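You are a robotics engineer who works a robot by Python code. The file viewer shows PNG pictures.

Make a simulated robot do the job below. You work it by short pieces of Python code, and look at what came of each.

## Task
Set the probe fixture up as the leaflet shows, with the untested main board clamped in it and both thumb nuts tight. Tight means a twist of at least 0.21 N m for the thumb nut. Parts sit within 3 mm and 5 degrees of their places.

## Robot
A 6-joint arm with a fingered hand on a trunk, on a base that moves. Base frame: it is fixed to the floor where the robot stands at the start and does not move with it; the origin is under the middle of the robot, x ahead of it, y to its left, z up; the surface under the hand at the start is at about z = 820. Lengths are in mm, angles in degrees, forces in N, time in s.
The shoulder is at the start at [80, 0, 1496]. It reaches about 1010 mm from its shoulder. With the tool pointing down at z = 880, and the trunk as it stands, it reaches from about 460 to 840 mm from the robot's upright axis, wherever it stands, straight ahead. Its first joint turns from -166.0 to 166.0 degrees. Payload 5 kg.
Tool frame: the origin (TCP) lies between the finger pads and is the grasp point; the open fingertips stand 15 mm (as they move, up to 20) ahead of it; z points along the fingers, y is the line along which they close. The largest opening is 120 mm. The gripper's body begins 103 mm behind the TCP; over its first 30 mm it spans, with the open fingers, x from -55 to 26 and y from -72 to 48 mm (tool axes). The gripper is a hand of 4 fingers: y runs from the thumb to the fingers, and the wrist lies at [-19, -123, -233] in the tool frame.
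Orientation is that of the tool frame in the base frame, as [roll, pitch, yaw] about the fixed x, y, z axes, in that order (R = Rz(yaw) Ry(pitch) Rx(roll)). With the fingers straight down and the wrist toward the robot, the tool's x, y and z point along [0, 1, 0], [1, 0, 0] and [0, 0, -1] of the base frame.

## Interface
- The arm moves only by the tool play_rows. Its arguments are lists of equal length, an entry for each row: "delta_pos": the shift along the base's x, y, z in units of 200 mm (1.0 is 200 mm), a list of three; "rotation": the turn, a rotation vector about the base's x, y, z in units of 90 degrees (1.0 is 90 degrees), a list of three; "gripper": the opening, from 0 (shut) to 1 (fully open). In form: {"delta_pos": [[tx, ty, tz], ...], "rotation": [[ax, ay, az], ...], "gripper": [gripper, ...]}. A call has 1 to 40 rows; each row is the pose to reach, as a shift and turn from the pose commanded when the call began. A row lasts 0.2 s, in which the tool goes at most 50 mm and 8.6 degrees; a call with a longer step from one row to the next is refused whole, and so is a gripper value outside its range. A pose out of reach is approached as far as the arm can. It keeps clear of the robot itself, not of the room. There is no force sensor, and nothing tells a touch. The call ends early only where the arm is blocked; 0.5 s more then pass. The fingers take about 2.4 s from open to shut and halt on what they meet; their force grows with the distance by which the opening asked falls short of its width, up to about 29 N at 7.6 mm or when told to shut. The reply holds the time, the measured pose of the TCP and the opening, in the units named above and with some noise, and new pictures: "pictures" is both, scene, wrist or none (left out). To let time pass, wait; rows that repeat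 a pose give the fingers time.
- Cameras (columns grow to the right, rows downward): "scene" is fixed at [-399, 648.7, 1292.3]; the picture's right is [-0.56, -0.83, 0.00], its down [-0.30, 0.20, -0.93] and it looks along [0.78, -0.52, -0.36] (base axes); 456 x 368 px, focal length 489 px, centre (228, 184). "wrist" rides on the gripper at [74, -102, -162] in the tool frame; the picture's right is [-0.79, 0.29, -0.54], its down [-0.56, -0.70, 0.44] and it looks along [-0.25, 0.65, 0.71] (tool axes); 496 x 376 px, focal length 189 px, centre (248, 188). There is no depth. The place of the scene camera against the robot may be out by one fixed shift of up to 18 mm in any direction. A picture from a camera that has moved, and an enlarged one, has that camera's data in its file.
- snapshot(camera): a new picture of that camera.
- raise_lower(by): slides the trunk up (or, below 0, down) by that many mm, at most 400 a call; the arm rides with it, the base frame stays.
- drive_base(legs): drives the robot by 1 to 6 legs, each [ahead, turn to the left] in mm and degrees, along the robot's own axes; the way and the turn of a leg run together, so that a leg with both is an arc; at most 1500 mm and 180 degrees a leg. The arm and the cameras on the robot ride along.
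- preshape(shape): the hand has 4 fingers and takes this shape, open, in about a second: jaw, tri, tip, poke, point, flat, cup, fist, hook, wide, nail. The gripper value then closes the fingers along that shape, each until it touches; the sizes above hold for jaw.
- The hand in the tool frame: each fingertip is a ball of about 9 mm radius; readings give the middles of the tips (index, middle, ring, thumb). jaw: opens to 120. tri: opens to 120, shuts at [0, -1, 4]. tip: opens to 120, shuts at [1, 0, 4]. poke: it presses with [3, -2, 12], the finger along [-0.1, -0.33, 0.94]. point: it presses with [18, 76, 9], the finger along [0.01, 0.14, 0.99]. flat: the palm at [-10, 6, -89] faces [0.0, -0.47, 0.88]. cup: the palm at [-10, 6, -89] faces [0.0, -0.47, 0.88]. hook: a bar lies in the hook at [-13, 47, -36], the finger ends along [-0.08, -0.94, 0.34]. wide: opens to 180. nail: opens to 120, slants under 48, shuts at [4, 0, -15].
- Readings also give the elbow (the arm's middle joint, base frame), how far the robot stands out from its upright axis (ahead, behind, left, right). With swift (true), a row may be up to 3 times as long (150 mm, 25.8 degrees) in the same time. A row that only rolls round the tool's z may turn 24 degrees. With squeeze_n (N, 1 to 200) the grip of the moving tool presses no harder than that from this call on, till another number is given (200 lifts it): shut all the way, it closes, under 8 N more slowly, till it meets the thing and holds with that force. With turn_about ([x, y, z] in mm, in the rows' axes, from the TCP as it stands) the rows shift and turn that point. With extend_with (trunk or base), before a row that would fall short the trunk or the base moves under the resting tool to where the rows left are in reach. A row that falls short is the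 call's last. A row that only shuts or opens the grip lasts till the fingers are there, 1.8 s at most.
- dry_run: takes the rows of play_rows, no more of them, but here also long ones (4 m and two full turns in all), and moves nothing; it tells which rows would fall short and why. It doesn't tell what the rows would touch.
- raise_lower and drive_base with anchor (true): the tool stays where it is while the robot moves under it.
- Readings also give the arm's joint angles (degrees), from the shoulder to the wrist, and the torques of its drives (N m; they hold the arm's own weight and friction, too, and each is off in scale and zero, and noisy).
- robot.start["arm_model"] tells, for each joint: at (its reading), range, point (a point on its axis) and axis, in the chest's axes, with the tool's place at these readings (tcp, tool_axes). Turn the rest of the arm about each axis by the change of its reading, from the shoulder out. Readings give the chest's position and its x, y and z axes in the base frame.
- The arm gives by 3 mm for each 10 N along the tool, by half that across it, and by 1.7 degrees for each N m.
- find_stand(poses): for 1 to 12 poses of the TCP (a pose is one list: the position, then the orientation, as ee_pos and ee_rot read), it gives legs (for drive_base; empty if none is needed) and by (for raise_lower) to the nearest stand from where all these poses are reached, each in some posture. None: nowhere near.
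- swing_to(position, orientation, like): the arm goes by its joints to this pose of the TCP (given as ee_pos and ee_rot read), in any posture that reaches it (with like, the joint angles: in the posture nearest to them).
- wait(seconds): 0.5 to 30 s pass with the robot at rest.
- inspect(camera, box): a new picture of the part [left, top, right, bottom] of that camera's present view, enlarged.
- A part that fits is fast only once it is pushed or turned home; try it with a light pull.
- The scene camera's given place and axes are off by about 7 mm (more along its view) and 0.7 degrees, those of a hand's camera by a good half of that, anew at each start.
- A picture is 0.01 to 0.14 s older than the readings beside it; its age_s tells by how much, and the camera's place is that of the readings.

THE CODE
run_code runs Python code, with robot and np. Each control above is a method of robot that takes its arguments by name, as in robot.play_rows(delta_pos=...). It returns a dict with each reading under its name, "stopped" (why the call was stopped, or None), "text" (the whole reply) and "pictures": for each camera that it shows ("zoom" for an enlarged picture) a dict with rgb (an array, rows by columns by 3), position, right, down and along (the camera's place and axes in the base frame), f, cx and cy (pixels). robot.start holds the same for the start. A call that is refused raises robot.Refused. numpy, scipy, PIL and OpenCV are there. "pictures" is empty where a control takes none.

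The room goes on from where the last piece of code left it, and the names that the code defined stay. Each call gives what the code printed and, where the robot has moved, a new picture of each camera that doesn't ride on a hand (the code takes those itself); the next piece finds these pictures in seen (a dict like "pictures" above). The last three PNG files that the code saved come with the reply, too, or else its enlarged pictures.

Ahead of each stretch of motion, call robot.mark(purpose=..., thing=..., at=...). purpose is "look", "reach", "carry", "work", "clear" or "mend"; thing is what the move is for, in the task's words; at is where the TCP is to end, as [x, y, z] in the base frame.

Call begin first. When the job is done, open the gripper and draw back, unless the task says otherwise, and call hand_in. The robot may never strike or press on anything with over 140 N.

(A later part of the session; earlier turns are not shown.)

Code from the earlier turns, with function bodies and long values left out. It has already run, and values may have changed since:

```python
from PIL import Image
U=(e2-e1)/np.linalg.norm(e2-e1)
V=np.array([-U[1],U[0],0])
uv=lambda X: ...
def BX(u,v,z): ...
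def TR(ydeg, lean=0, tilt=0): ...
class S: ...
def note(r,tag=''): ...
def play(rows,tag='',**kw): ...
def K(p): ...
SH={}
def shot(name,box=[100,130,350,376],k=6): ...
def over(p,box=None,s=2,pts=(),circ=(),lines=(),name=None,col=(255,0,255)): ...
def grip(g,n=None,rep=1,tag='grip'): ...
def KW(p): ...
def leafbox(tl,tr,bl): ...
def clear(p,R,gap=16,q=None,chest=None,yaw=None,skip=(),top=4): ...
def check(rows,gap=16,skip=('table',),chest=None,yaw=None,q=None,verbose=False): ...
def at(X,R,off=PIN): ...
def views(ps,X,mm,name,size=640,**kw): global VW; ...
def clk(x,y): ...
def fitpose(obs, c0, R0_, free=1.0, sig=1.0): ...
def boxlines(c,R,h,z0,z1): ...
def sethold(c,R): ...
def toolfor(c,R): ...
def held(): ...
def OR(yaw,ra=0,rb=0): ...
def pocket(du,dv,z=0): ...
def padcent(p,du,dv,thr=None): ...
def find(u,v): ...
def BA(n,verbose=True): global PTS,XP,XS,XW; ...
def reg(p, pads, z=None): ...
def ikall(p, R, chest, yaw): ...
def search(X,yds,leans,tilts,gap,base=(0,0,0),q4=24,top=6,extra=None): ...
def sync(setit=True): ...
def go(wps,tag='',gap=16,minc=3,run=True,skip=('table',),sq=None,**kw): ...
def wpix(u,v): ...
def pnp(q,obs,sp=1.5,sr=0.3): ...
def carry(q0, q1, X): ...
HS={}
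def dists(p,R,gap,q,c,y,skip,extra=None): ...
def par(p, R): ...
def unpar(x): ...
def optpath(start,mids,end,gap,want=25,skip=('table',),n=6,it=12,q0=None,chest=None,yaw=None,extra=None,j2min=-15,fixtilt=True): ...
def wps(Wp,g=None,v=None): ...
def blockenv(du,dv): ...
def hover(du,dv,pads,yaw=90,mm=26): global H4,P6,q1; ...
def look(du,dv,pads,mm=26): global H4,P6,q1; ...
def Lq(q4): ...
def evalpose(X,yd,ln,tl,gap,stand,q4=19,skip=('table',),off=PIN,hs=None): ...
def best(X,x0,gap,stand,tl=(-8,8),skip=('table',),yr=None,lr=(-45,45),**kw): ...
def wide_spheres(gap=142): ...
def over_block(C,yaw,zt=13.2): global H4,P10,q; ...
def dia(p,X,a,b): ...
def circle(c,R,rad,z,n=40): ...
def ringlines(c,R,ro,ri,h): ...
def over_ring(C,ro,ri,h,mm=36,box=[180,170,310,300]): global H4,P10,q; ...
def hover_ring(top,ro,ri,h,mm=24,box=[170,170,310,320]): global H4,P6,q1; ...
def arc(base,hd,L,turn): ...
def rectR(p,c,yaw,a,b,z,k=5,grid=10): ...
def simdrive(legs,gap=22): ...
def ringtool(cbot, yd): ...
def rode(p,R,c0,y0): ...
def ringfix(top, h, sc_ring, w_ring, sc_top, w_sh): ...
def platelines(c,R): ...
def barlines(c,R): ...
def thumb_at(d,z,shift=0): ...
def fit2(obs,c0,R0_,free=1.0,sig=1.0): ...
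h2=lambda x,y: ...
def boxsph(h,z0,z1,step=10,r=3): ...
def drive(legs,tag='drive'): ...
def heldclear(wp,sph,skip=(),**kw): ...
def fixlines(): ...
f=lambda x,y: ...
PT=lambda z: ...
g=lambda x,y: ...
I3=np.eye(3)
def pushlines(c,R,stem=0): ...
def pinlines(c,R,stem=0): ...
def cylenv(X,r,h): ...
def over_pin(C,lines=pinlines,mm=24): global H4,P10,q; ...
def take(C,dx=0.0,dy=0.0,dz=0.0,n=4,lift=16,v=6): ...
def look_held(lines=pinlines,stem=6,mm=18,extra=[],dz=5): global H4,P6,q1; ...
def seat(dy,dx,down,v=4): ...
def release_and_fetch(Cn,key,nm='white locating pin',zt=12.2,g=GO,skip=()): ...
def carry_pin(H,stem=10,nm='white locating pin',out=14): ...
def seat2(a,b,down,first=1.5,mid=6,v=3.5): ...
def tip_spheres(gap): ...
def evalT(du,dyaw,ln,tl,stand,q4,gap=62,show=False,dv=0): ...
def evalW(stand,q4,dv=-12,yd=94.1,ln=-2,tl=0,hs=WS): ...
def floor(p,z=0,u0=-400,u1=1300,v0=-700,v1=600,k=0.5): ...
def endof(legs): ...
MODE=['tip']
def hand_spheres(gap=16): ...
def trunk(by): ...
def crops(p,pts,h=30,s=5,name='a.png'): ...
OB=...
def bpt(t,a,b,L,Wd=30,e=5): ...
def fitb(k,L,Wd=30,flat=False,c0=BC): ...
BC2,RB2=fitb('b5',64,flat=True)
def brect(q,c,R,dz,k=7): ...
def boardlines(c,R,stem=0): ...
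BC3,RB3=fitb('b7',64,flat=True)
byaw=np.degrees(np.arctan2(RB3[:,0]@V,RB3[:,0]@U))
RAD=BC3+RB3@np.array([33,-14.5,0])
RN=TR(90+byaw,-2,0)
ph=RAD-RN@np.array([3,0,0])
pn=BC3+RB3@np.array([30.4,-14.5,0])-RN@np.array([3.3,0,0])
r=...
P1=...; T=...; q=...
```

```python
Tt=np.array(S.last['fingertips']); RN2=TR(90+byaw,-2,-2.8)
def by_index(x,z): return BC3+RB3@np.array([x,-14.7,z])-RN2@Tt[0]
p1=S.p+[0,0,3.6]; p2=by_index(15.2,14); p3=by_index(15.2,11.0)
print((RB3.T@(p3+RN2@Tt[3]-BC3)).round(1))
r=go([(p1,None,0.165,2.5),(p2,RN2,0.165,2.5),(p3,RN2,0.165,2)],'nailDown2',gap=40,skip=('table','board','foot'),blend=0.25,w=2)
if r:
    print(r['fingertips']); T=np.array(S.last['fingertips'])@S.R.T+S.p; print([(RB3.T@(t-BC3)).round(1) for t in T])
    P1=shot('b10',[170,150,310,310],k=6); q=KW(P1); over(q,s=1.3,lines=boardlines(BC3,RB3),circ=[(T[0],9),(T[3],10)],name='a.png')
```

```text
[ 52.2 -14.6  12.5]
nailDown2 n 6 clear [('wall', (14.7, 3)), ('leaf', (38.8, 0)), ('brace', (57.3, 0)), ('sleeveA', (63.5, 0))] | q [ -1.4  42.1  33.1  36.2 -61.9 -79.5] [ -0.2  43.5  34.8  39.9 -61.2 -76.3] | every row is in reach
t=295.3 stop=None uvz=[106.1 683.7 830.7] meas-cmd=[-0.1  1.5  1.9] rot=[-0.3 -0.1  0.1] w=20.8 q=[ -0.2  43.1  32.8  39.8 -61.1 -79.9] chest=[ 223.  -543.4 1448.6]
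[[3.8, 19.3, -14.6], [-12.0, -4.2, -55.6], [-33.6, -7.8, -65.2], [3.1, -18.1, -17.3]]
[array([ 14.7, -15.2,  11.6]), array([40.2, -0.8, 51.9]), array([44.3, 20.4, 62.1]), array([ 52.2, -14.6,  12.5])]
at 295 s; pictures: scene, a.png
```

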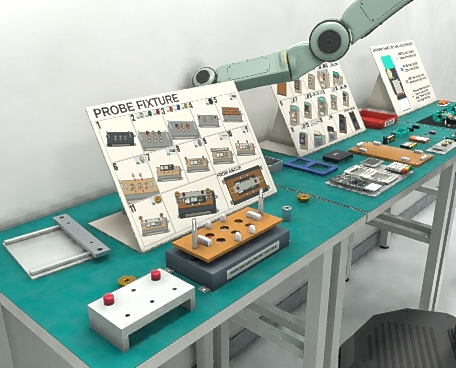

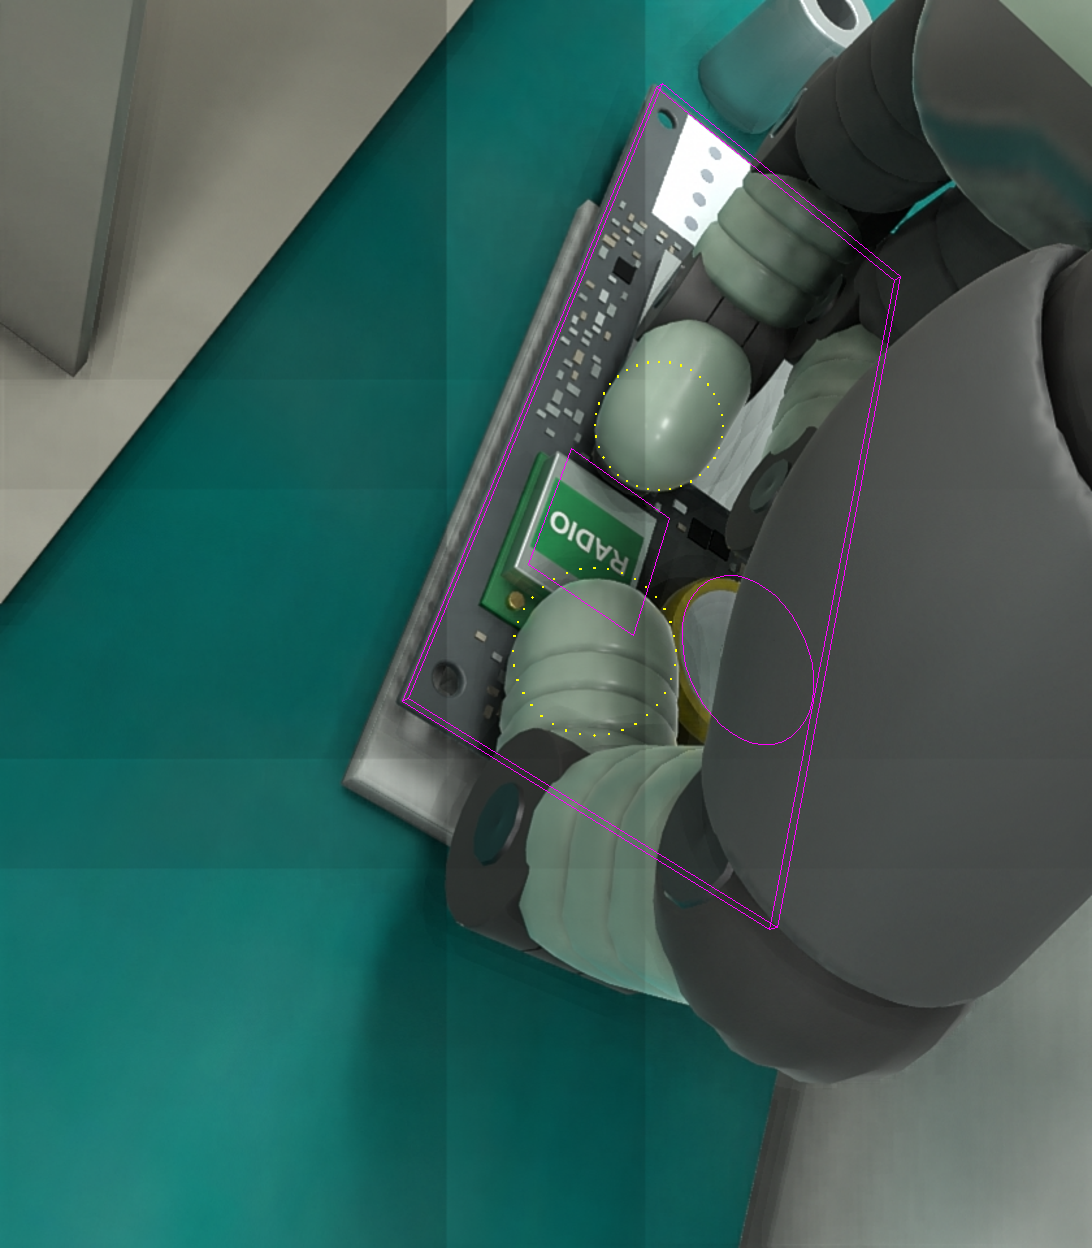

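```python
r=grip(0.0,6)
T=np.array(S.last['fingertips'])@S.R.T+S.p; print([(RB3.T@(t-BC3)).round(1) for t in T[[0,3]]])
P1=shot('b11',[170,150,310,310],k=6); q=KW(P1); A_=over(q,s=1.0,lines=boardlines(BC3,RB3),circ=[(T[0],9),(T[3],10)],name='a.png')
```

```text
t=296.0 stop=None uvz=[106.3 683.7 830.6] meas-cmd=[0.1 1.5 1.8] rot=[-0.3 -0.1  0.1] w=18.6 q=[ -0.2  43.1  32.8  39.8 -61.1 -79.9] chest=[ 223.7 -544.1 1449.9]
[[3.9, 19.9, -13.9], [-12.0, -4.2, -55.6], [-33.6, -7.8, -65.2], [2.7, -15.6, -16.8]]
[array([ 14.1, -15.3,  10.9]), array([ 49.7, -14.1,  12.1])]
at 296 s; pictures: scene, a.png
```

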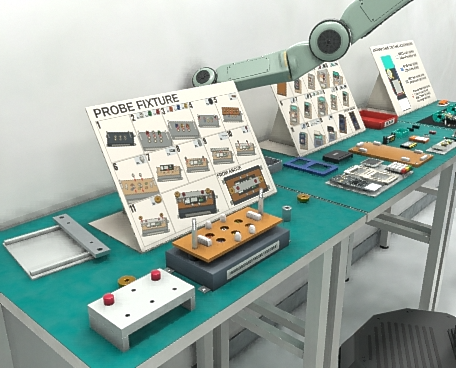

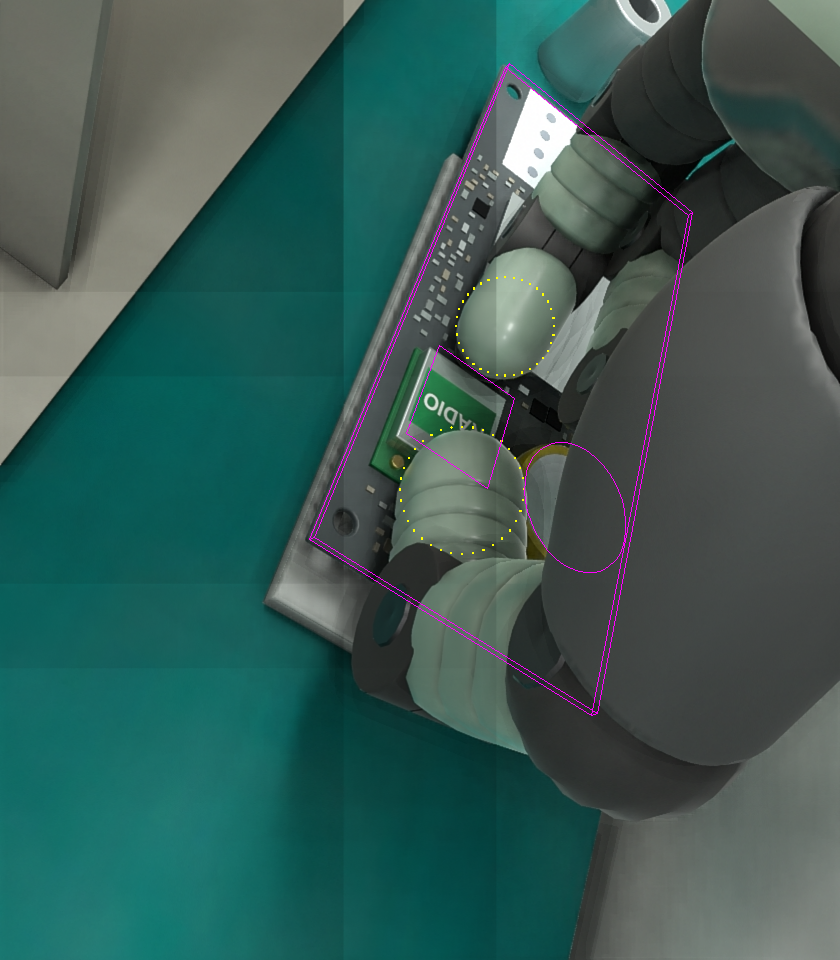

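```python
sethold(BC3,RB3); S.hc=S.hc+S.R.T@np.array([0,0,-1.0])
robot.mark(purpose='carry',thing='main board',at=(S.p+[0,0,8]).tolist())
r=go([(S.p+[0,0,2.5],None,0,0.6),(S.p+[0,0,8],None,0,2.5)],'trial',gap=40,skip=('table','board','foot'),blend=0.2)
print(r['fingertips']); T=np.array(S.last['fingertips'])@S.R.T+S.p; c,R=held()
P1=shot('b12',[170,150,310,310],k=6); q=KW(P1); A_=over(q,s=1.3,lines=boardlines(c,R),circ=[(T[0],9),(T[3],10)],name='a.png')
```

```text
trial n 7 clear [('wall', (14.4, 6)), ('leaf', (49.8, 6)), ('brace', (57.6, 0)), ('sleeveA', (68.2, 0))] | q [ -0.3  41.7  33.2  39.2 -62.6 -79.7] [ -0.3  42.6  36.4  40.  -60.9 -78.1] | every row is in reach
t=297.9 stop=None uvz=[107.2 683.3 837.2] meas-cmd=[0.9 1.1 0.4] rot=[-0.2  0.   0.2] w=8.6 q=[ -0.2  42.1  35.8  39.1 -62.7 -78.4] chest=[ 223.6 -542.8 1450.4]
[[4.0, 16.8, -15.3], [-12.7, -3.9, -55.9], [-33.3, -8.1, -64.2], [3.7, -8.3, -16.7]]
at 298 s; pictures: scene, a.png
```

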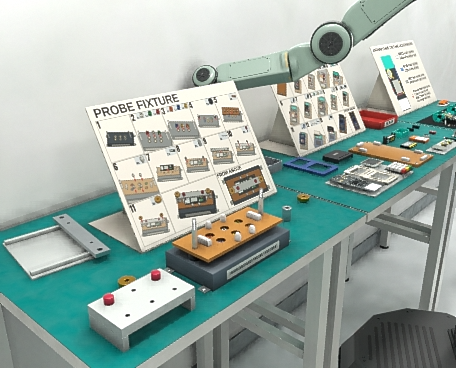

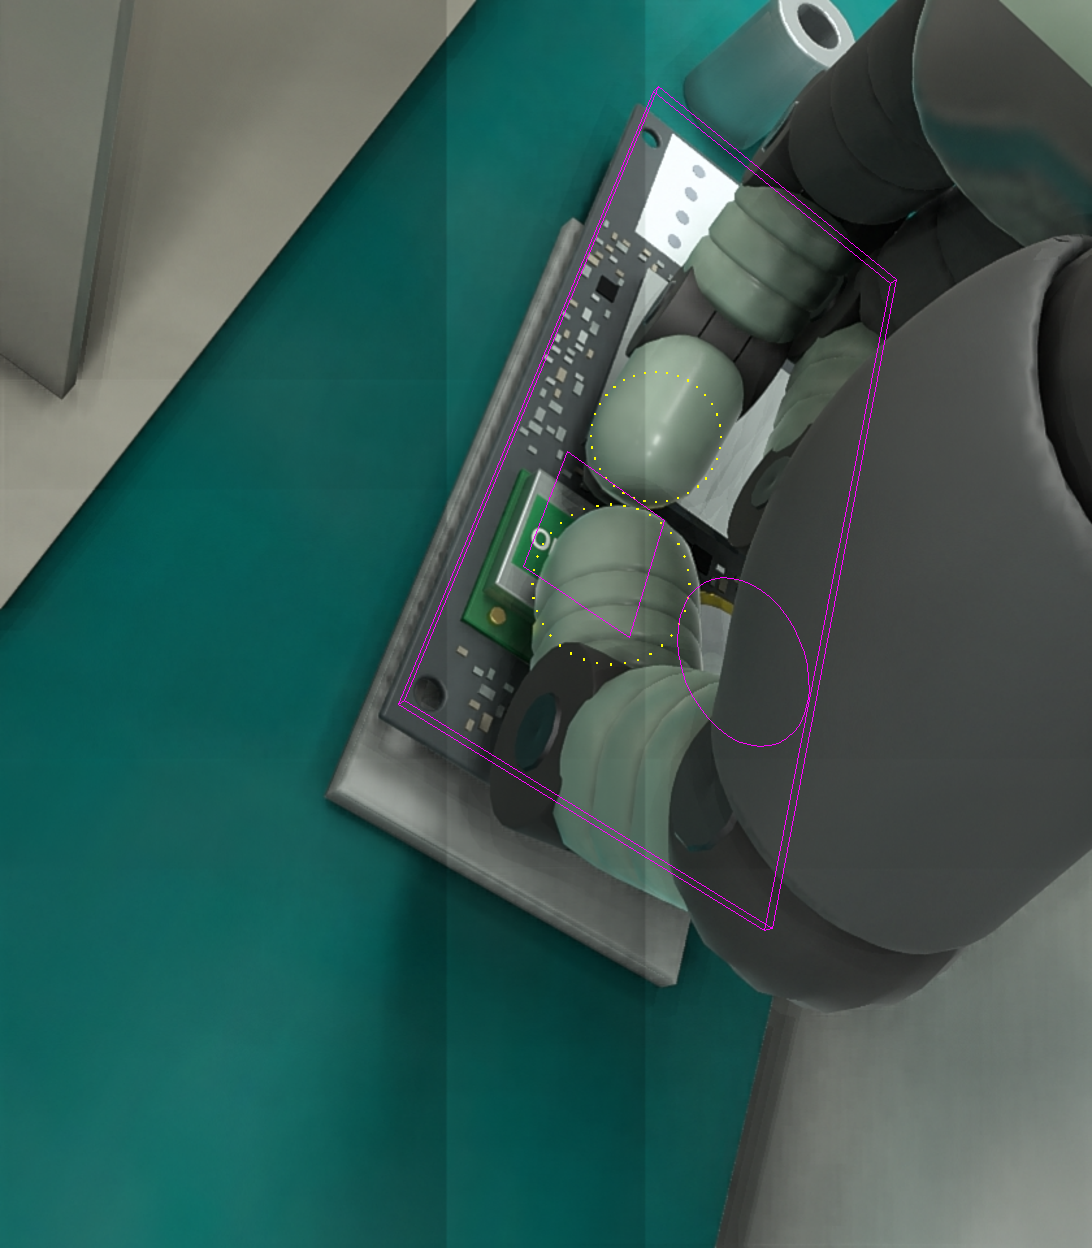

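```python
RW=TR(90+byaw,-5,0.8)
pu=BX(80,694,892)
robot.mark(purpose='mend',thing='main board',at=(pu-[0,0,20]).tolist())
r=go([(S.p+[0,0,14],None,0.0,8),(pu,RW,0.0,18)],'upB2',gap=40,skip=('table','board','foot'),blend=0.6)
r=trunk(-18)
r=robot.preshape(shape='wide'); S.g=1.0; note(r,'wide'); MODE[0]='wide'; HS.clear()
P1=shot('b13',[140,110,330,340],k=6); q=KW(P1); over(q,s=1,lines=boardlines(BC3,RB3)+ringlines(BX(-25.5,680,820.5),I3,10,5.3,30),name='a.png')
```

```text
upB2 n 7 clear [('wall', (13.3, 4)), ('leaf', (18.4, 6)), ('brace', (50.8, 6)), ('sleeveA', (67.6, 4))] | q [ -3.4  40.5  37.1  31.2 -67.7 -77.9] [ -0.2  42.7  45.4  39.1 -63.  -68.9] | every row is in reach
t=299.9 stop=None uvz=[ 79.6 695.4 891.9] meas-cmd=[-0.4  1.4 -0.1] rot=[0.  0.3 0.2] w=0.4 q=[ -3.2  43.3  44.4  31.6 -67.9 -69.5] chest=[ 223.5 -542.9 1450.4]
t=300.9 stop=None uvz=[ 80.7 693.9 874.1] meas-cmd=[ 0.7 -0.1  1. ] rot=[0.  0.3 0.3] w=0.4 q=[ -3.2  43.2  44.5  31.6 -67.8 -69.5] chest=[ 222.9 -543.1 1431.5]
t=301.8 stop=None uvz=[ 80.2 694.2 873.9] meas-cmd=[0.2 0.2 0.8] rot=[0.  0.3 0.3] w=172.7 q=[ -3.2  43.2  44.4  31.7 -67.8 -69.6] chest=[ 223.3 -542.6 1431.5]
at 302 s; pictures: scene, a.png
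```

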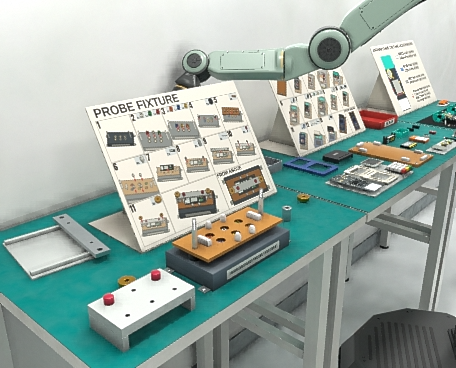

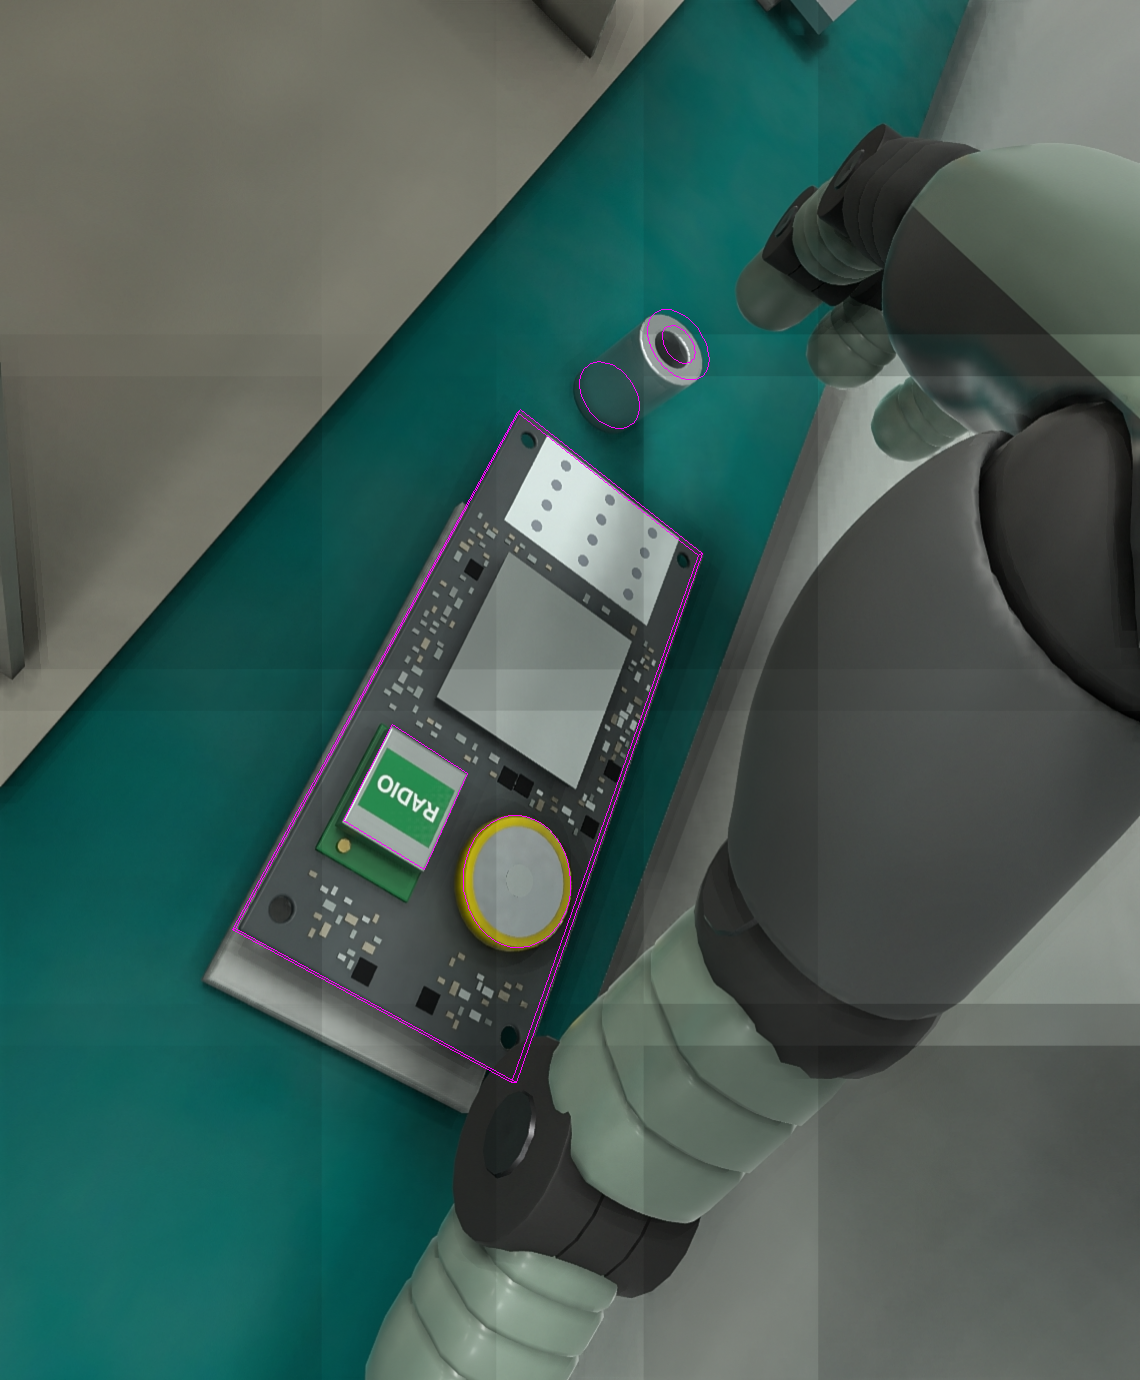

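```python
RW=TR(90+byaw,-5,0.3); G1=0.745
Tw=np.array([[7.8,76,-0.3],[-14,76.3,0.9],[-36,77,-3.8],[0,-77,-2.5]])
def by_idx(x,y,z,R,c=None,Rb=None,T=None):
    c=BC3 if c is None else c; Rb=RB3 if Rb is None else Rb; T=Tw if T is None else T
    X=c+Rb@np.array([x,y,0]); X[2]=z; return X-R@T[0]
pa=by_idx(-74.9,-3.5,862,RW); pb=by_idx(-74.9,-3.5,846,RW)
print([uv(pb+RW@t) for t in Tw])
r=go([(pa+[0,0,8],RW,G1,10),(pb,RW,G1,7)],'down3',gap=134,minc=1,skip=('table','board','foot'),blend=0.5)
if r:
    print(r['fingertips']); T=np.array(S.last['fingertips'])@S.R.T+S.p; print([(RB3.T@(t-BC3)).round(1) for t in T])
    P1=shot('b14',[170,120,330,340],k=6); q=KW(P1); over(q,s=1,lines=boardlines(BC3,RB3)+ringlines(BX(-25.5,680,820.5),I3,10,5.3,30),circ=[(t,9) for t in T[:3]]+[(T[3],10)],name='a.png')
```

```text
[array([ -2.1, 684.5, 846. ]), array([ -3.5, 706.3, 846.7]), array([ -5.2, 727.7, 853.3]), array([150.3, 699.2, 849.7])]
down3 n 8 clear [('sleeveA', (4.4, 7)), ('wall', (11.5, 3)), ('leaf', (18.8, 7)), ('brace', (45.8, 3))] | q [ -3.7  42.8  35.1  31.3 -67.6 -73.3] [ -3.4  45.6  45.1  33.5 -61.2 -69. ] | every row is in reach
t=304.0 stop=None uvz=[ 73.5 696.  848.2] meas-cmd=[0.  0.2 1.4] rot=[-0.5  0.2  0.3] w=137.1 q=[ -3.7  46.6  33.5  33.5 -61.2 -73.7] chest=[ 223.2 -542.7 1431.5]
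[[8.2, 73.4, -0.3], [-13.9, 73.9, 1.0], [-34.5, 77.1, -4.2], [-0.3, -72.5, -1.1]]
[array([-72.3,  -3.9,  13.4]), array([-72.8,  18.2,  14. ]), array([-76. ,  38.3,  21. ]), array([73.6,  4.4, 15.7])]
at 304 s; pictures: scene, a.png
```

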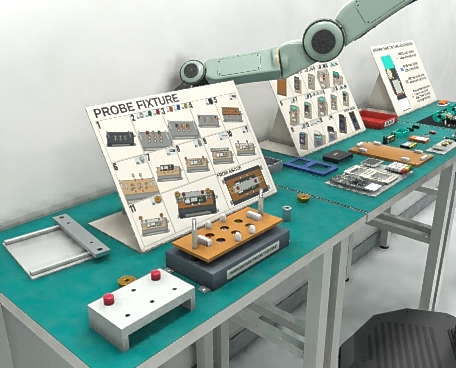

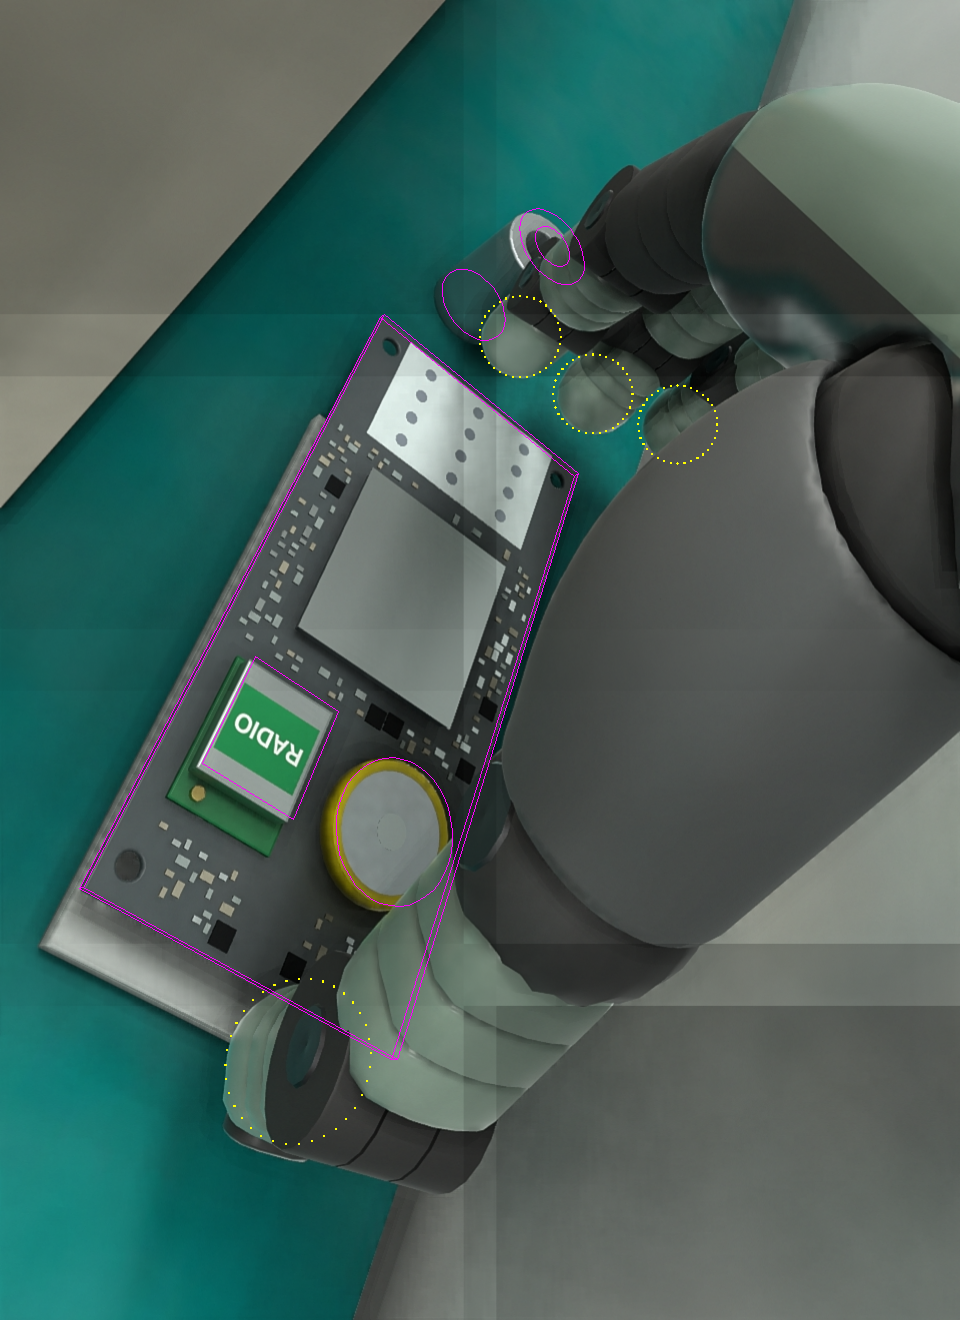

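```python
G1=0.768
Tw=np.array([[7.8,77.1,-0.7],[-14.2,77.9,0.1],[-35.8,79.2,-4.9],[-0.3,-77.5,-3.0]])
pa=by_idx(-74.9,-3.5,846.5,RW)
r=play([(pa,RW,G1)]*3,'reopen'); Tw=np.array(r['fingertips']); print(Tw)
o=robot.dry_run(delta_pos=[[0,0,0]],rotation=[[0,0,0]],gripper=[G1]); T=np.array(o['fingertips at the last pose, as now bent (base frame)']); print(((T-S.p)@S.R).round(1))
P1=shot('b15',[170,120,330,340],k=6); q=KW(P1); T=Tw@S.R.T+S.p; over(q,s=1,lines=boardlines(BC3,RB3),circ=[(t,9) for t in T[:3]]+[(T[3],10)],name='a.png')
```

```text
t=304.7 stop=None uvz=[ 75.3 696.7 847. ] meas-cmd=[0.8 0.8 0.1] rot=[-0.5  0.2  0.3] w=138.6 q=[ -3.6  46.3  34.   33.4 -61.5 -73.6] chest=[ 223.3 -542.6 1431.5]
[[  7.5  77.4  -2.5]
 [-14.7  78.    0.1]
 [-34.7  78.5  -4.8]
 [  0.4 -77.2  -2.9]]
[[  8.2  76.6  -2.2]
 [-15.1  77.9  -0.2]
 [-35.8  79.1  -5.4]
 [ -0.6 -78.5  -3.7]]
at 305 s; pictures: scene, a.png
```

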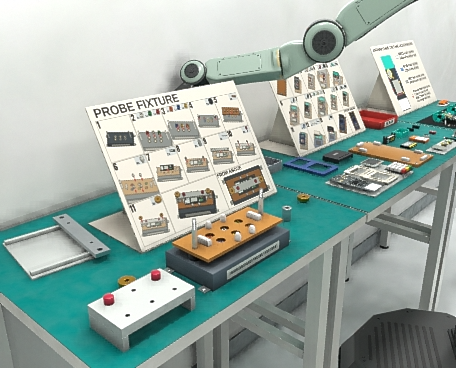

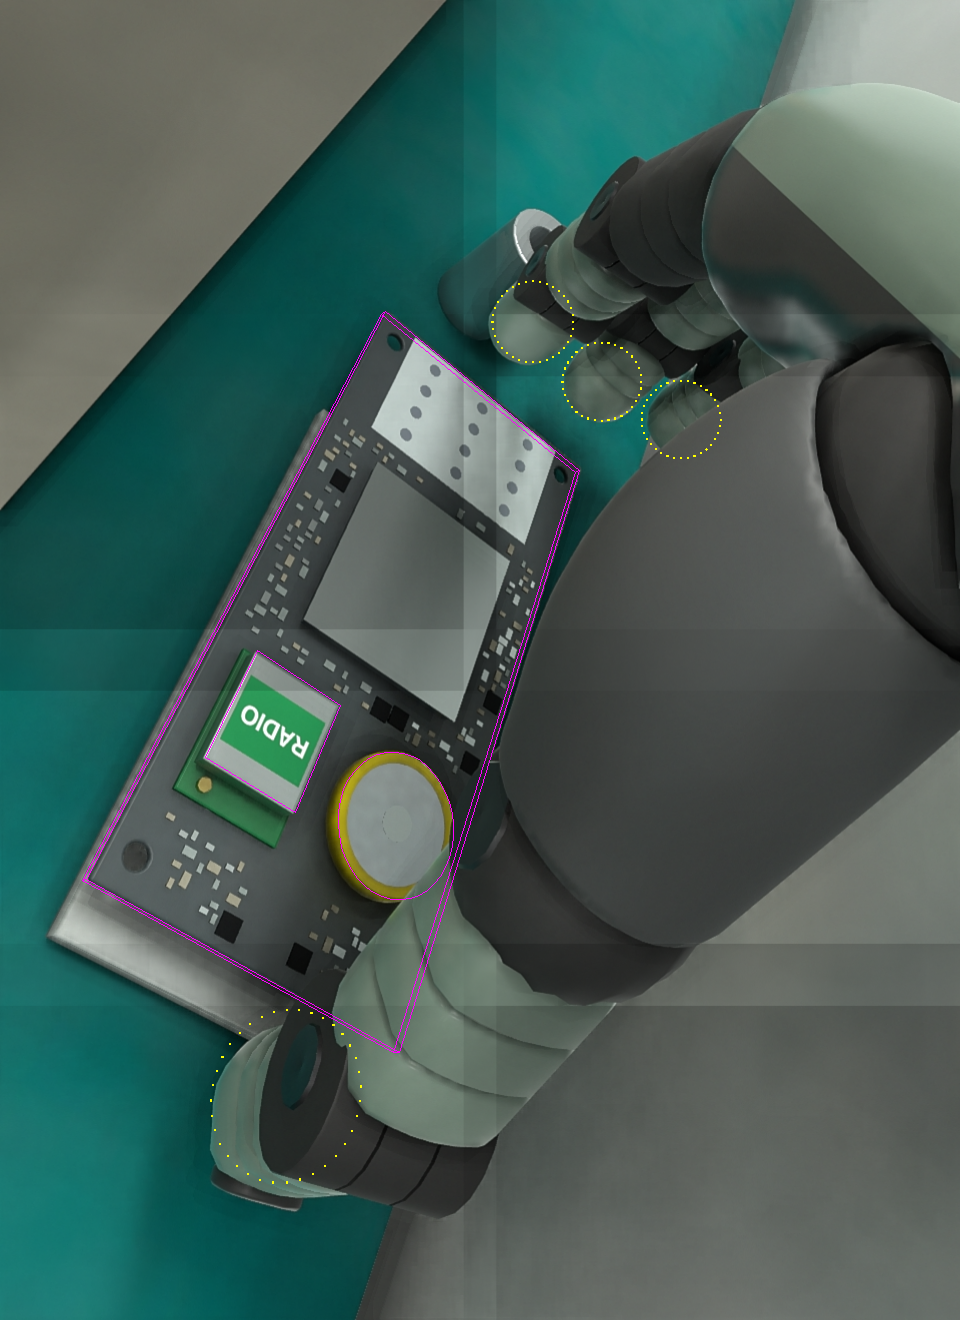

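```python
Tw=np.array([[7.8,77.2,-1.5],[-14.5,78,0.0],[-35.5,79,-5.0],[0,-78.3,-3.0]])
pb=by_idx(-74.9,-3.5,831.9,RW); pc=by_idx(-74.9+16.5,-4.5,831.7,RW)
print([uv(pb+RW@t) for t in Tw])
r=go([(pb,RW,G1,4),(pc,RW,G1,4)],'pushRight',gap=136,minc=1,skip=('table','board','foot'),blend=0.2)
if r:
    print(r['fingertips']); T=Tw@S.R.T+S.p; BC4=BC3+RB3@np.array([14.6,0,0])
    P1=shot('b16',[170,120,330,340],k=6); q=KW(P1); over(q,s=1,lines=boardlines(BC4,RB3)+ringlines(BX(-25.5,680,820.5),I3,10,5.3,30),circ=[(t,9) for t in T[:3]]+[(T[3],10)],name='a.png')
```

```text
[array([ -2.1, 684.5, 831.9]), array([ -4. , 706.8, 832.3]), array([ -6. , 727.2, 839.2]), array([152.8, 699.4, 834.9])]
pushRight n 9 clear [('sleeveA', (3.3, 3)), ('wall', (12.2, 0)), ('leaf', (18.5, 3)), ('brace', (46.9, 0))] | q [ -3.6  44.   29.6  33.7 -61.  -76.1] [ -2.3  47.1  35.6  34.9 -58.  -73.7] | every row is in reach
t=306.8 stop=None uvz=[ 91.1 696.9 832.8] meas-cmd=[-0.1  1.1  1.5] rot=[-0.5  0.2  0.3] w=138.7 q=[ -2.3  44.9  34.   34.2 -61.  -75.7] chest=[ 223.3 -542.7 1431.5]
[[7.8, 77.7, -1.4], [-14.7, 78.0, 0.1], [-34.7, 78.5, -4.8], [0.1, -79.2, -2.3]]
at 307 s; pictures: scene, a.png
```

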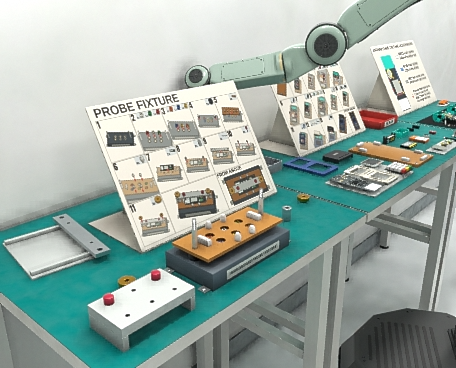

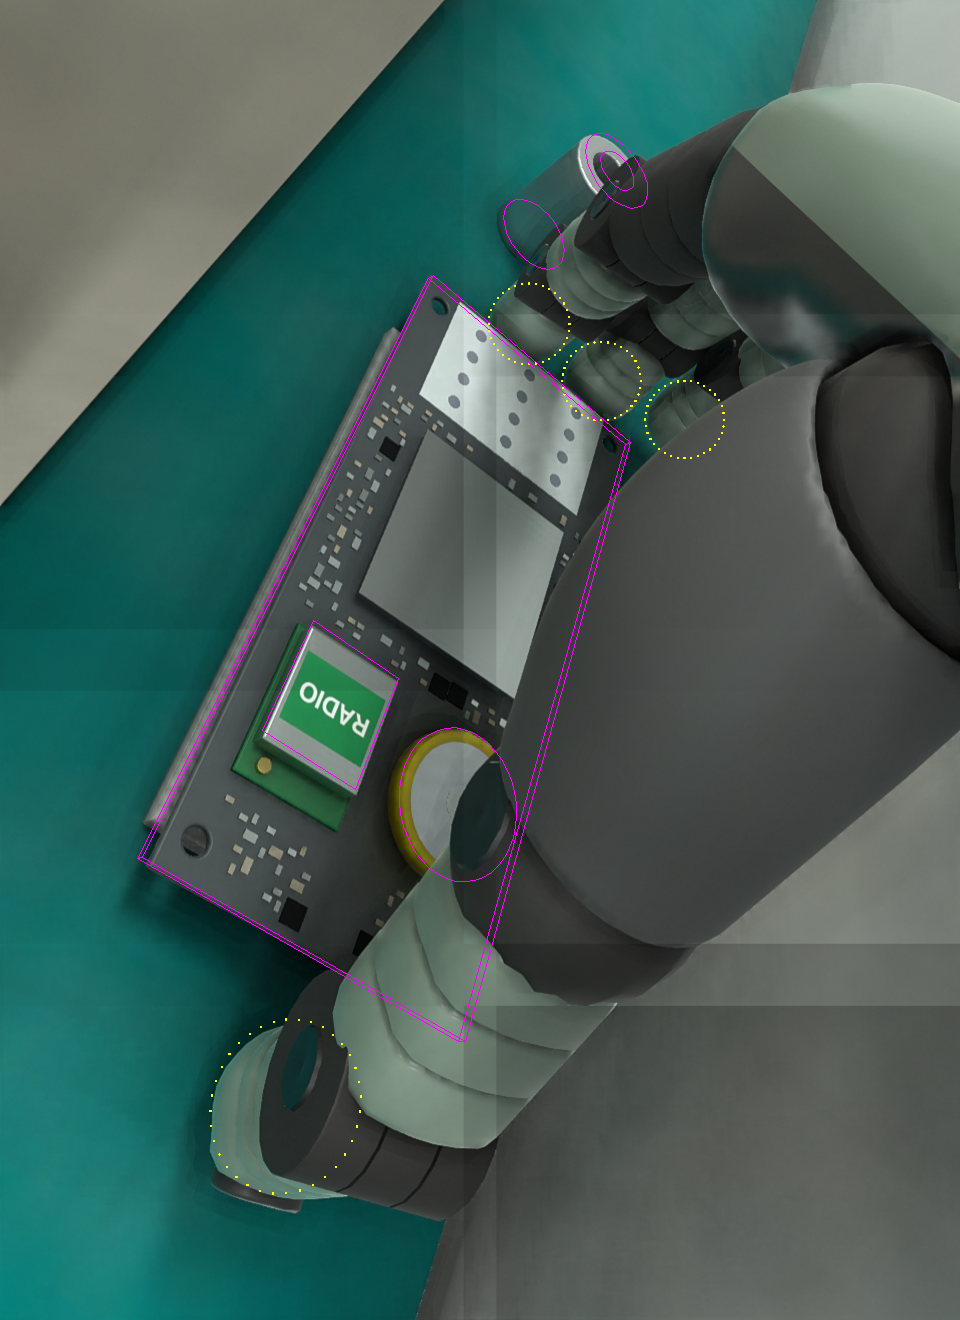

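```python
A_=crops(SH['b13'],[(528,439),(281,908),(683,560),(509,1037),(236,930),(516,1083)]); B_=crops(SH['b16'],[(439,305),(195,841),(609,443),(142,861),(431,278)]); C_=crops(SH['b7'],[(632,401),(433,787),(773,515),(400,802),(627,378)])
I=Image.new('RGB',(A_.width,3*306)); I.paste(A_,(0,0)); I.paste(B_,(0,306)); I.paste(C_,(0,612)); I.save('a.png')
```

```text
at 307 s; pictures: a.png
```

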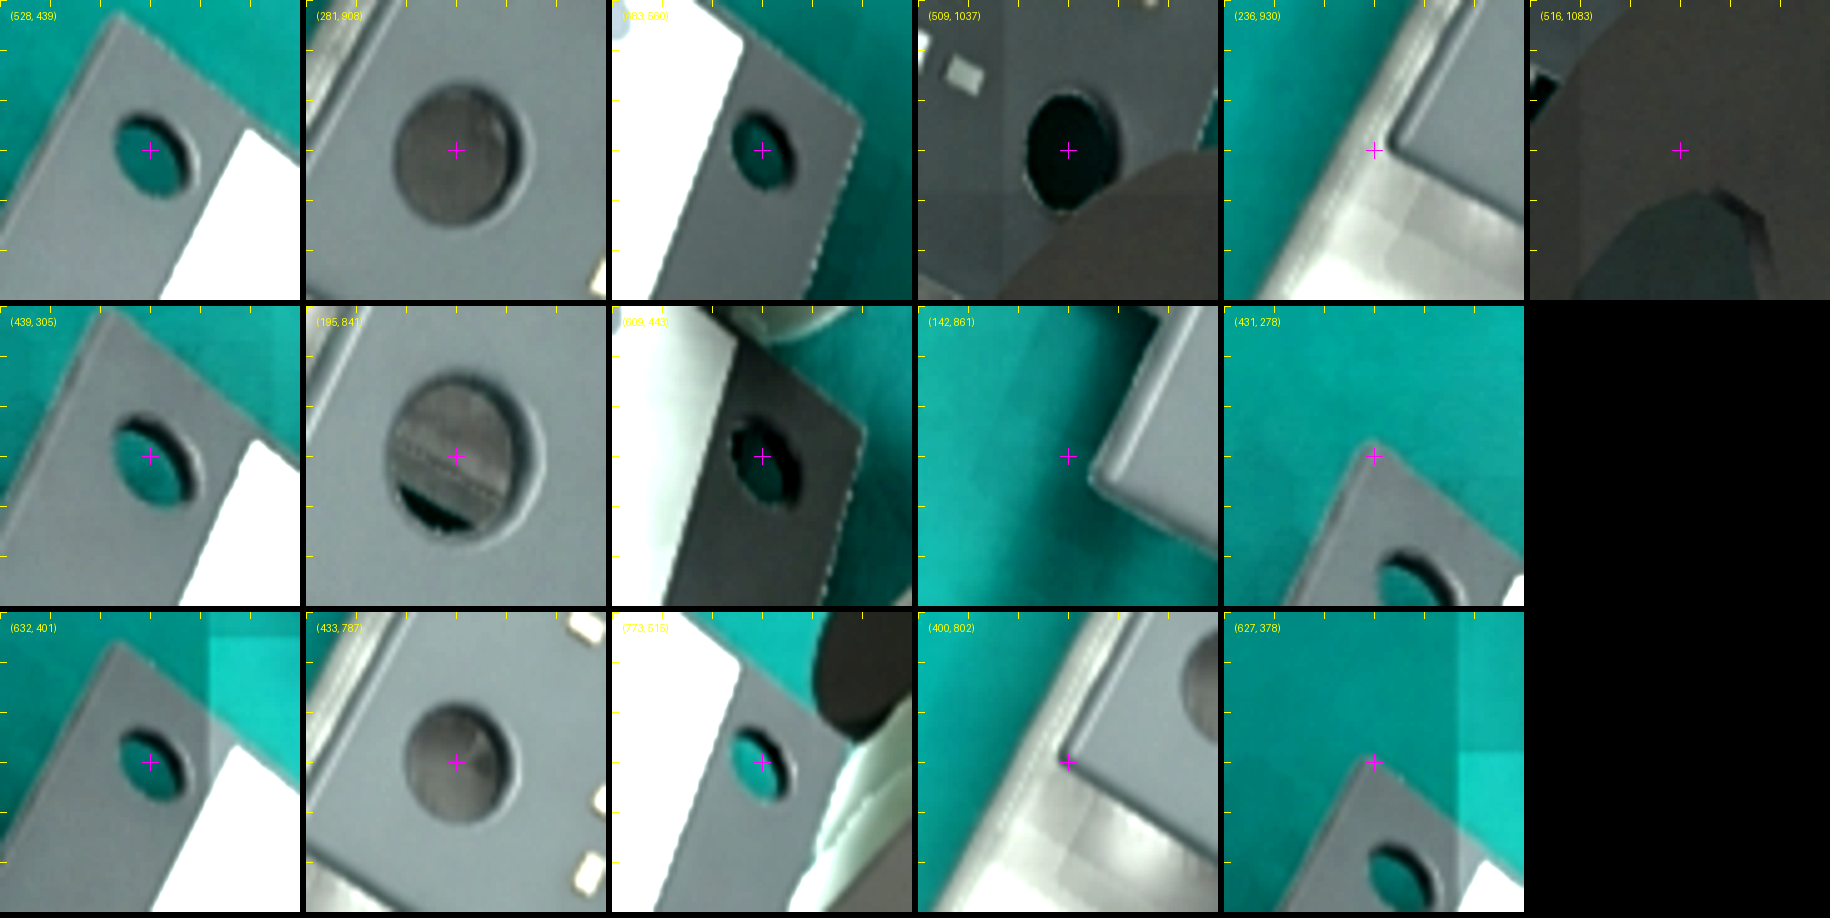

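```python
OB['b13']=[('h',-1,-1,529.2,440),('h',1,-1,282.5,909),('h',-1,1,683.9,560),('h',1,1,511.2,1037.3),('c',-1,1,703.5,553.5),('c',-1,-1,522.5,411.3),('c',1,-1,240,930)]
OB['b16']=[('h',-1,-1,440.5,305.8),('h',1,-1,197,842),('h',-1,1,610,444.2),('c',1,-1,149,867),('c',-1,-1,431,274.8),('c',-1,1,630,438)]
OB['b7']=[('h',-1,-1,632.8,401.4),('h',1,-1,434.5,787.4),('h',-1,1,773.3,515.2),('c',1,-1,399.5,802),('c',-1,-1,626.2,376.5)]
for e in (5,4.5):
    bpt.__defaults__=(30,e)
    for k in ('b7','b13','b16','b2'): fitb(k,64,flat=True)
bpt.__defaults__=(30,5)
```

```text
b7 64 c [ 72.6 691.5 832.8] rot [ 0.   0.  -1.4] rms 1.36 tool [-12.8  39.9  40.5]
b13 64 c [ 71.3 692.6 830.9] rot [ 0.   0.  -1.2] rms 1.69 tool [ 4.7  9.3 41.8]
b16 64 c [ 86.7 692.7 832.3] rot [ 0.   0.  -0.6] rms 1.57 tool [ 2.7  4.5 -1.2]
b2 64 c [ 87.5 692.6 833.1] rot [ 0.   0.  -0.8] rms 1.59 tool [-12.5  -2.5   0.1]
b7 64 c [ 71.8 691.9 831.8] rot [ 0.   0.  -1.3] rms 1.95 tool [-13.3  40.6  41.6]
b13 64 c [ 70.6 693.  829.8] rot [ 0.   0.  -1.2] rms 2.37 tool [ 4.3 10.  43. ]
b16 64 c [ 86.2 693.1 831.6] rot [-0.  -0.  -0.5] rms 2.41 tool [ 2.3  5.  -0.5]
b2 64 c [ 87.2 693.1 832.6] rot [ 0.   0.  -0.8] rms 2.54 tool [-12.9  -2.2   0.6]
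at 307 s; pictures: none, as the robot has not moved
```

```python
BC4,RB4=fitb('b16',64,flat=True); BC4[2]=831.5; byaw=np.degrees(np.arctan2(RB4[:,0]@V,RB4[:,0]@U))
RW=TR(90+byaw,-4.5,-0.6)
pg=by_idx(-77.0,-6.0,831.9,RW,BC4,RB4); print([(RB4.T@(pg+RW@t-BC4)).round(1) for t in Tw])
robot.mark(purpose='reach',thing='main board',at=pg.tolist())
r=go([(pg,RW,G1,2.5)],'centre',gap=136,minc=1,skip=('table','board','foot'),blend=0.2)
G2=0.675
r=grip(G2,10,rep=2)
T=np.array(S.last['fingertips'])@S.R.T+S.p; print([(RB4.T@(t-BC4)).round(1) for t in T])
P1=shot('b17',[170,120,330,340],k=6); q=KW(P1); over(q,s=1,lines=boardlines(BC4,RB4),circ=[(t,9) for t in T[:3]]+[(T[3],10)],name='a.png')
```

```text
b16 64 c [ 86.7 692.7 832.3] rot [ 0.   0.  -0.6] rms 1.57 tool [ 2.7  4.5 -1.2]
[array([-77. ,  -6. ,   0.4]), array([-77.8,  16.3,   0.7]), array([-78.8,  36.9,   7.3]), array([78.5,  1.8,  0.9])]
centre n 3 clear [('wall', (10.1, 2)), ('sleeveA', (15.8, 2)), ('leaf', (30.8, 0)), ('brace', (62.5, 0))] | q [ -2.3  44.4  32.1  34.8 -60.7 -77.7] [ -2.2  45.5  34.6  36.3 -60.1 -75.9] | every row is in reach
t=307.9 stop=None uvz=[ 87.2 695.1 830.9] meas-cmd=[0.4 0.4 0.7] rot=[-0.3  0.1  0.2] w=138.7 q=[ -2.2  46.3  30.7  36.3 -59.9 -78.1] chest=[ 223.2 -542.7 1431.5]
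t=309.1 stop=None uvz=[ 87.5 695.2 831.4] meas-cmd=[0.7 0.5 1.2] rot=[-0.1  0.1  0.2] w=126.9 q=[ -2.2  46.2  30.9  36.4 -60.  -78.2] chest=[ 223.2 -542.9 1431.5]
[[8.5, 72.7, 1.6], [-15.5, 72.3, 3.0], [-35.3, 67.0, -0.3], [-0.9, -71.9, 1.1]]
[array([-72.5,  -6.5,  -2.8]), array([-72.1,  17.6,  -2.3]), array([-66.8,  37.1,   2.5]), array([72.1,  3. , -3.1])]
at 309 s; pictures: scene, a.png
```

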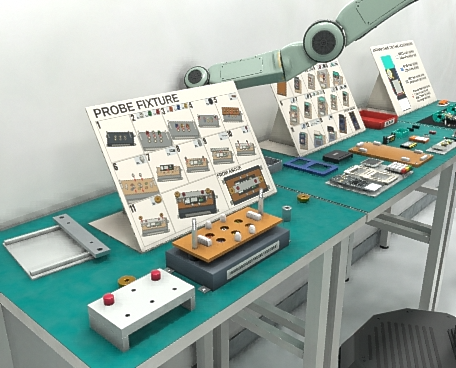

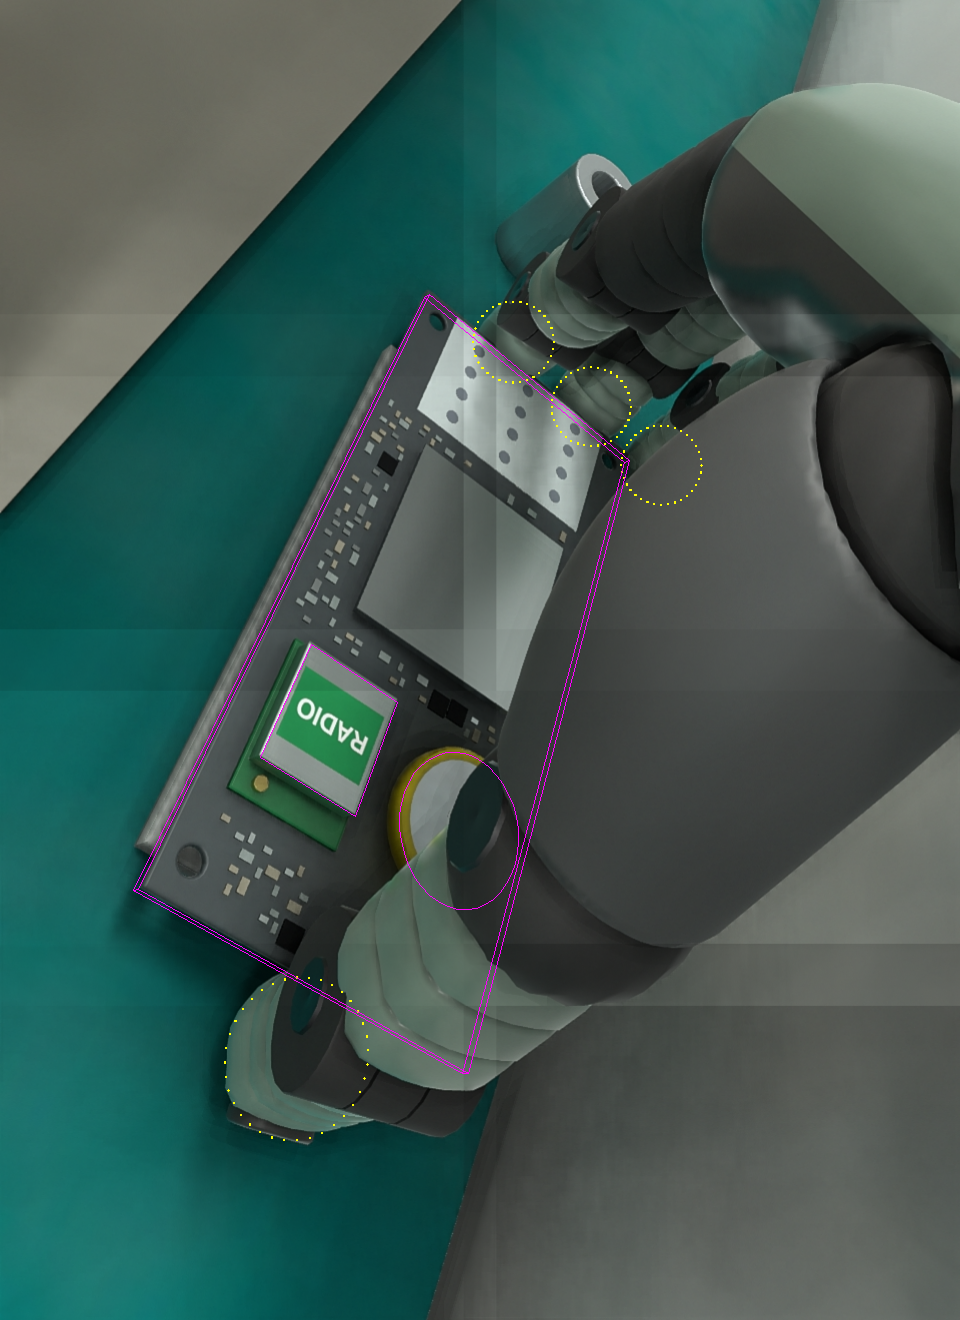

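```python
sethold(BC4,RB4)
robot.mark(purpose='carry',thing='main board',at=(S.p+[0,0,7]).tolist())
r=go([(S.p+[0,0,7],None,G2,1.5)],'trial2',gap=130,skip=('table','board','foot'),blend=0.3)
print(r['fingertips']); T=np.array(S.last['fingertips'])@S.R.T+S.p; c,R=held()
P1=shot('b18',[170,120,330,340],k=6); q=KW(P1); over(q,s=1,lines=boardlines(c,R),circ=[(t,9) for t in T[:3]]+[(T[3],10)],name='a.png')
```

```text
trial2 n 6 clear [('wall', (9.7, 4)), ('sleeveA', (18.8, 0)), ('leaf', (30.9, 0)), ('brace', (63.0, 0))] | q [ -2.3  44.7  32.2  35.6 -61.6 -77.6] [ -2.3  45.5  34.8  36.2 -60.2 -76.4] | every row is in reach
t=310.8 stop=None uvz=[ 87.  694.7 837.7] meas-cmd=[ 0.2 -0.   0.5] rot=[-0.3  0.   0.2] w=124.4 q=[ -2.2  45.2  34.1  35.5 -61.7 -76.6] chest=[ 223.3 -542.6 1431.5]
[[7.9, 71.4, 2.2], [-15.4, 72.6, 4.5], [-35.3, 67.0, -0.3], [0.3, -72.0, 0.7]]
at 311 s; pictures: scene, a.png
```

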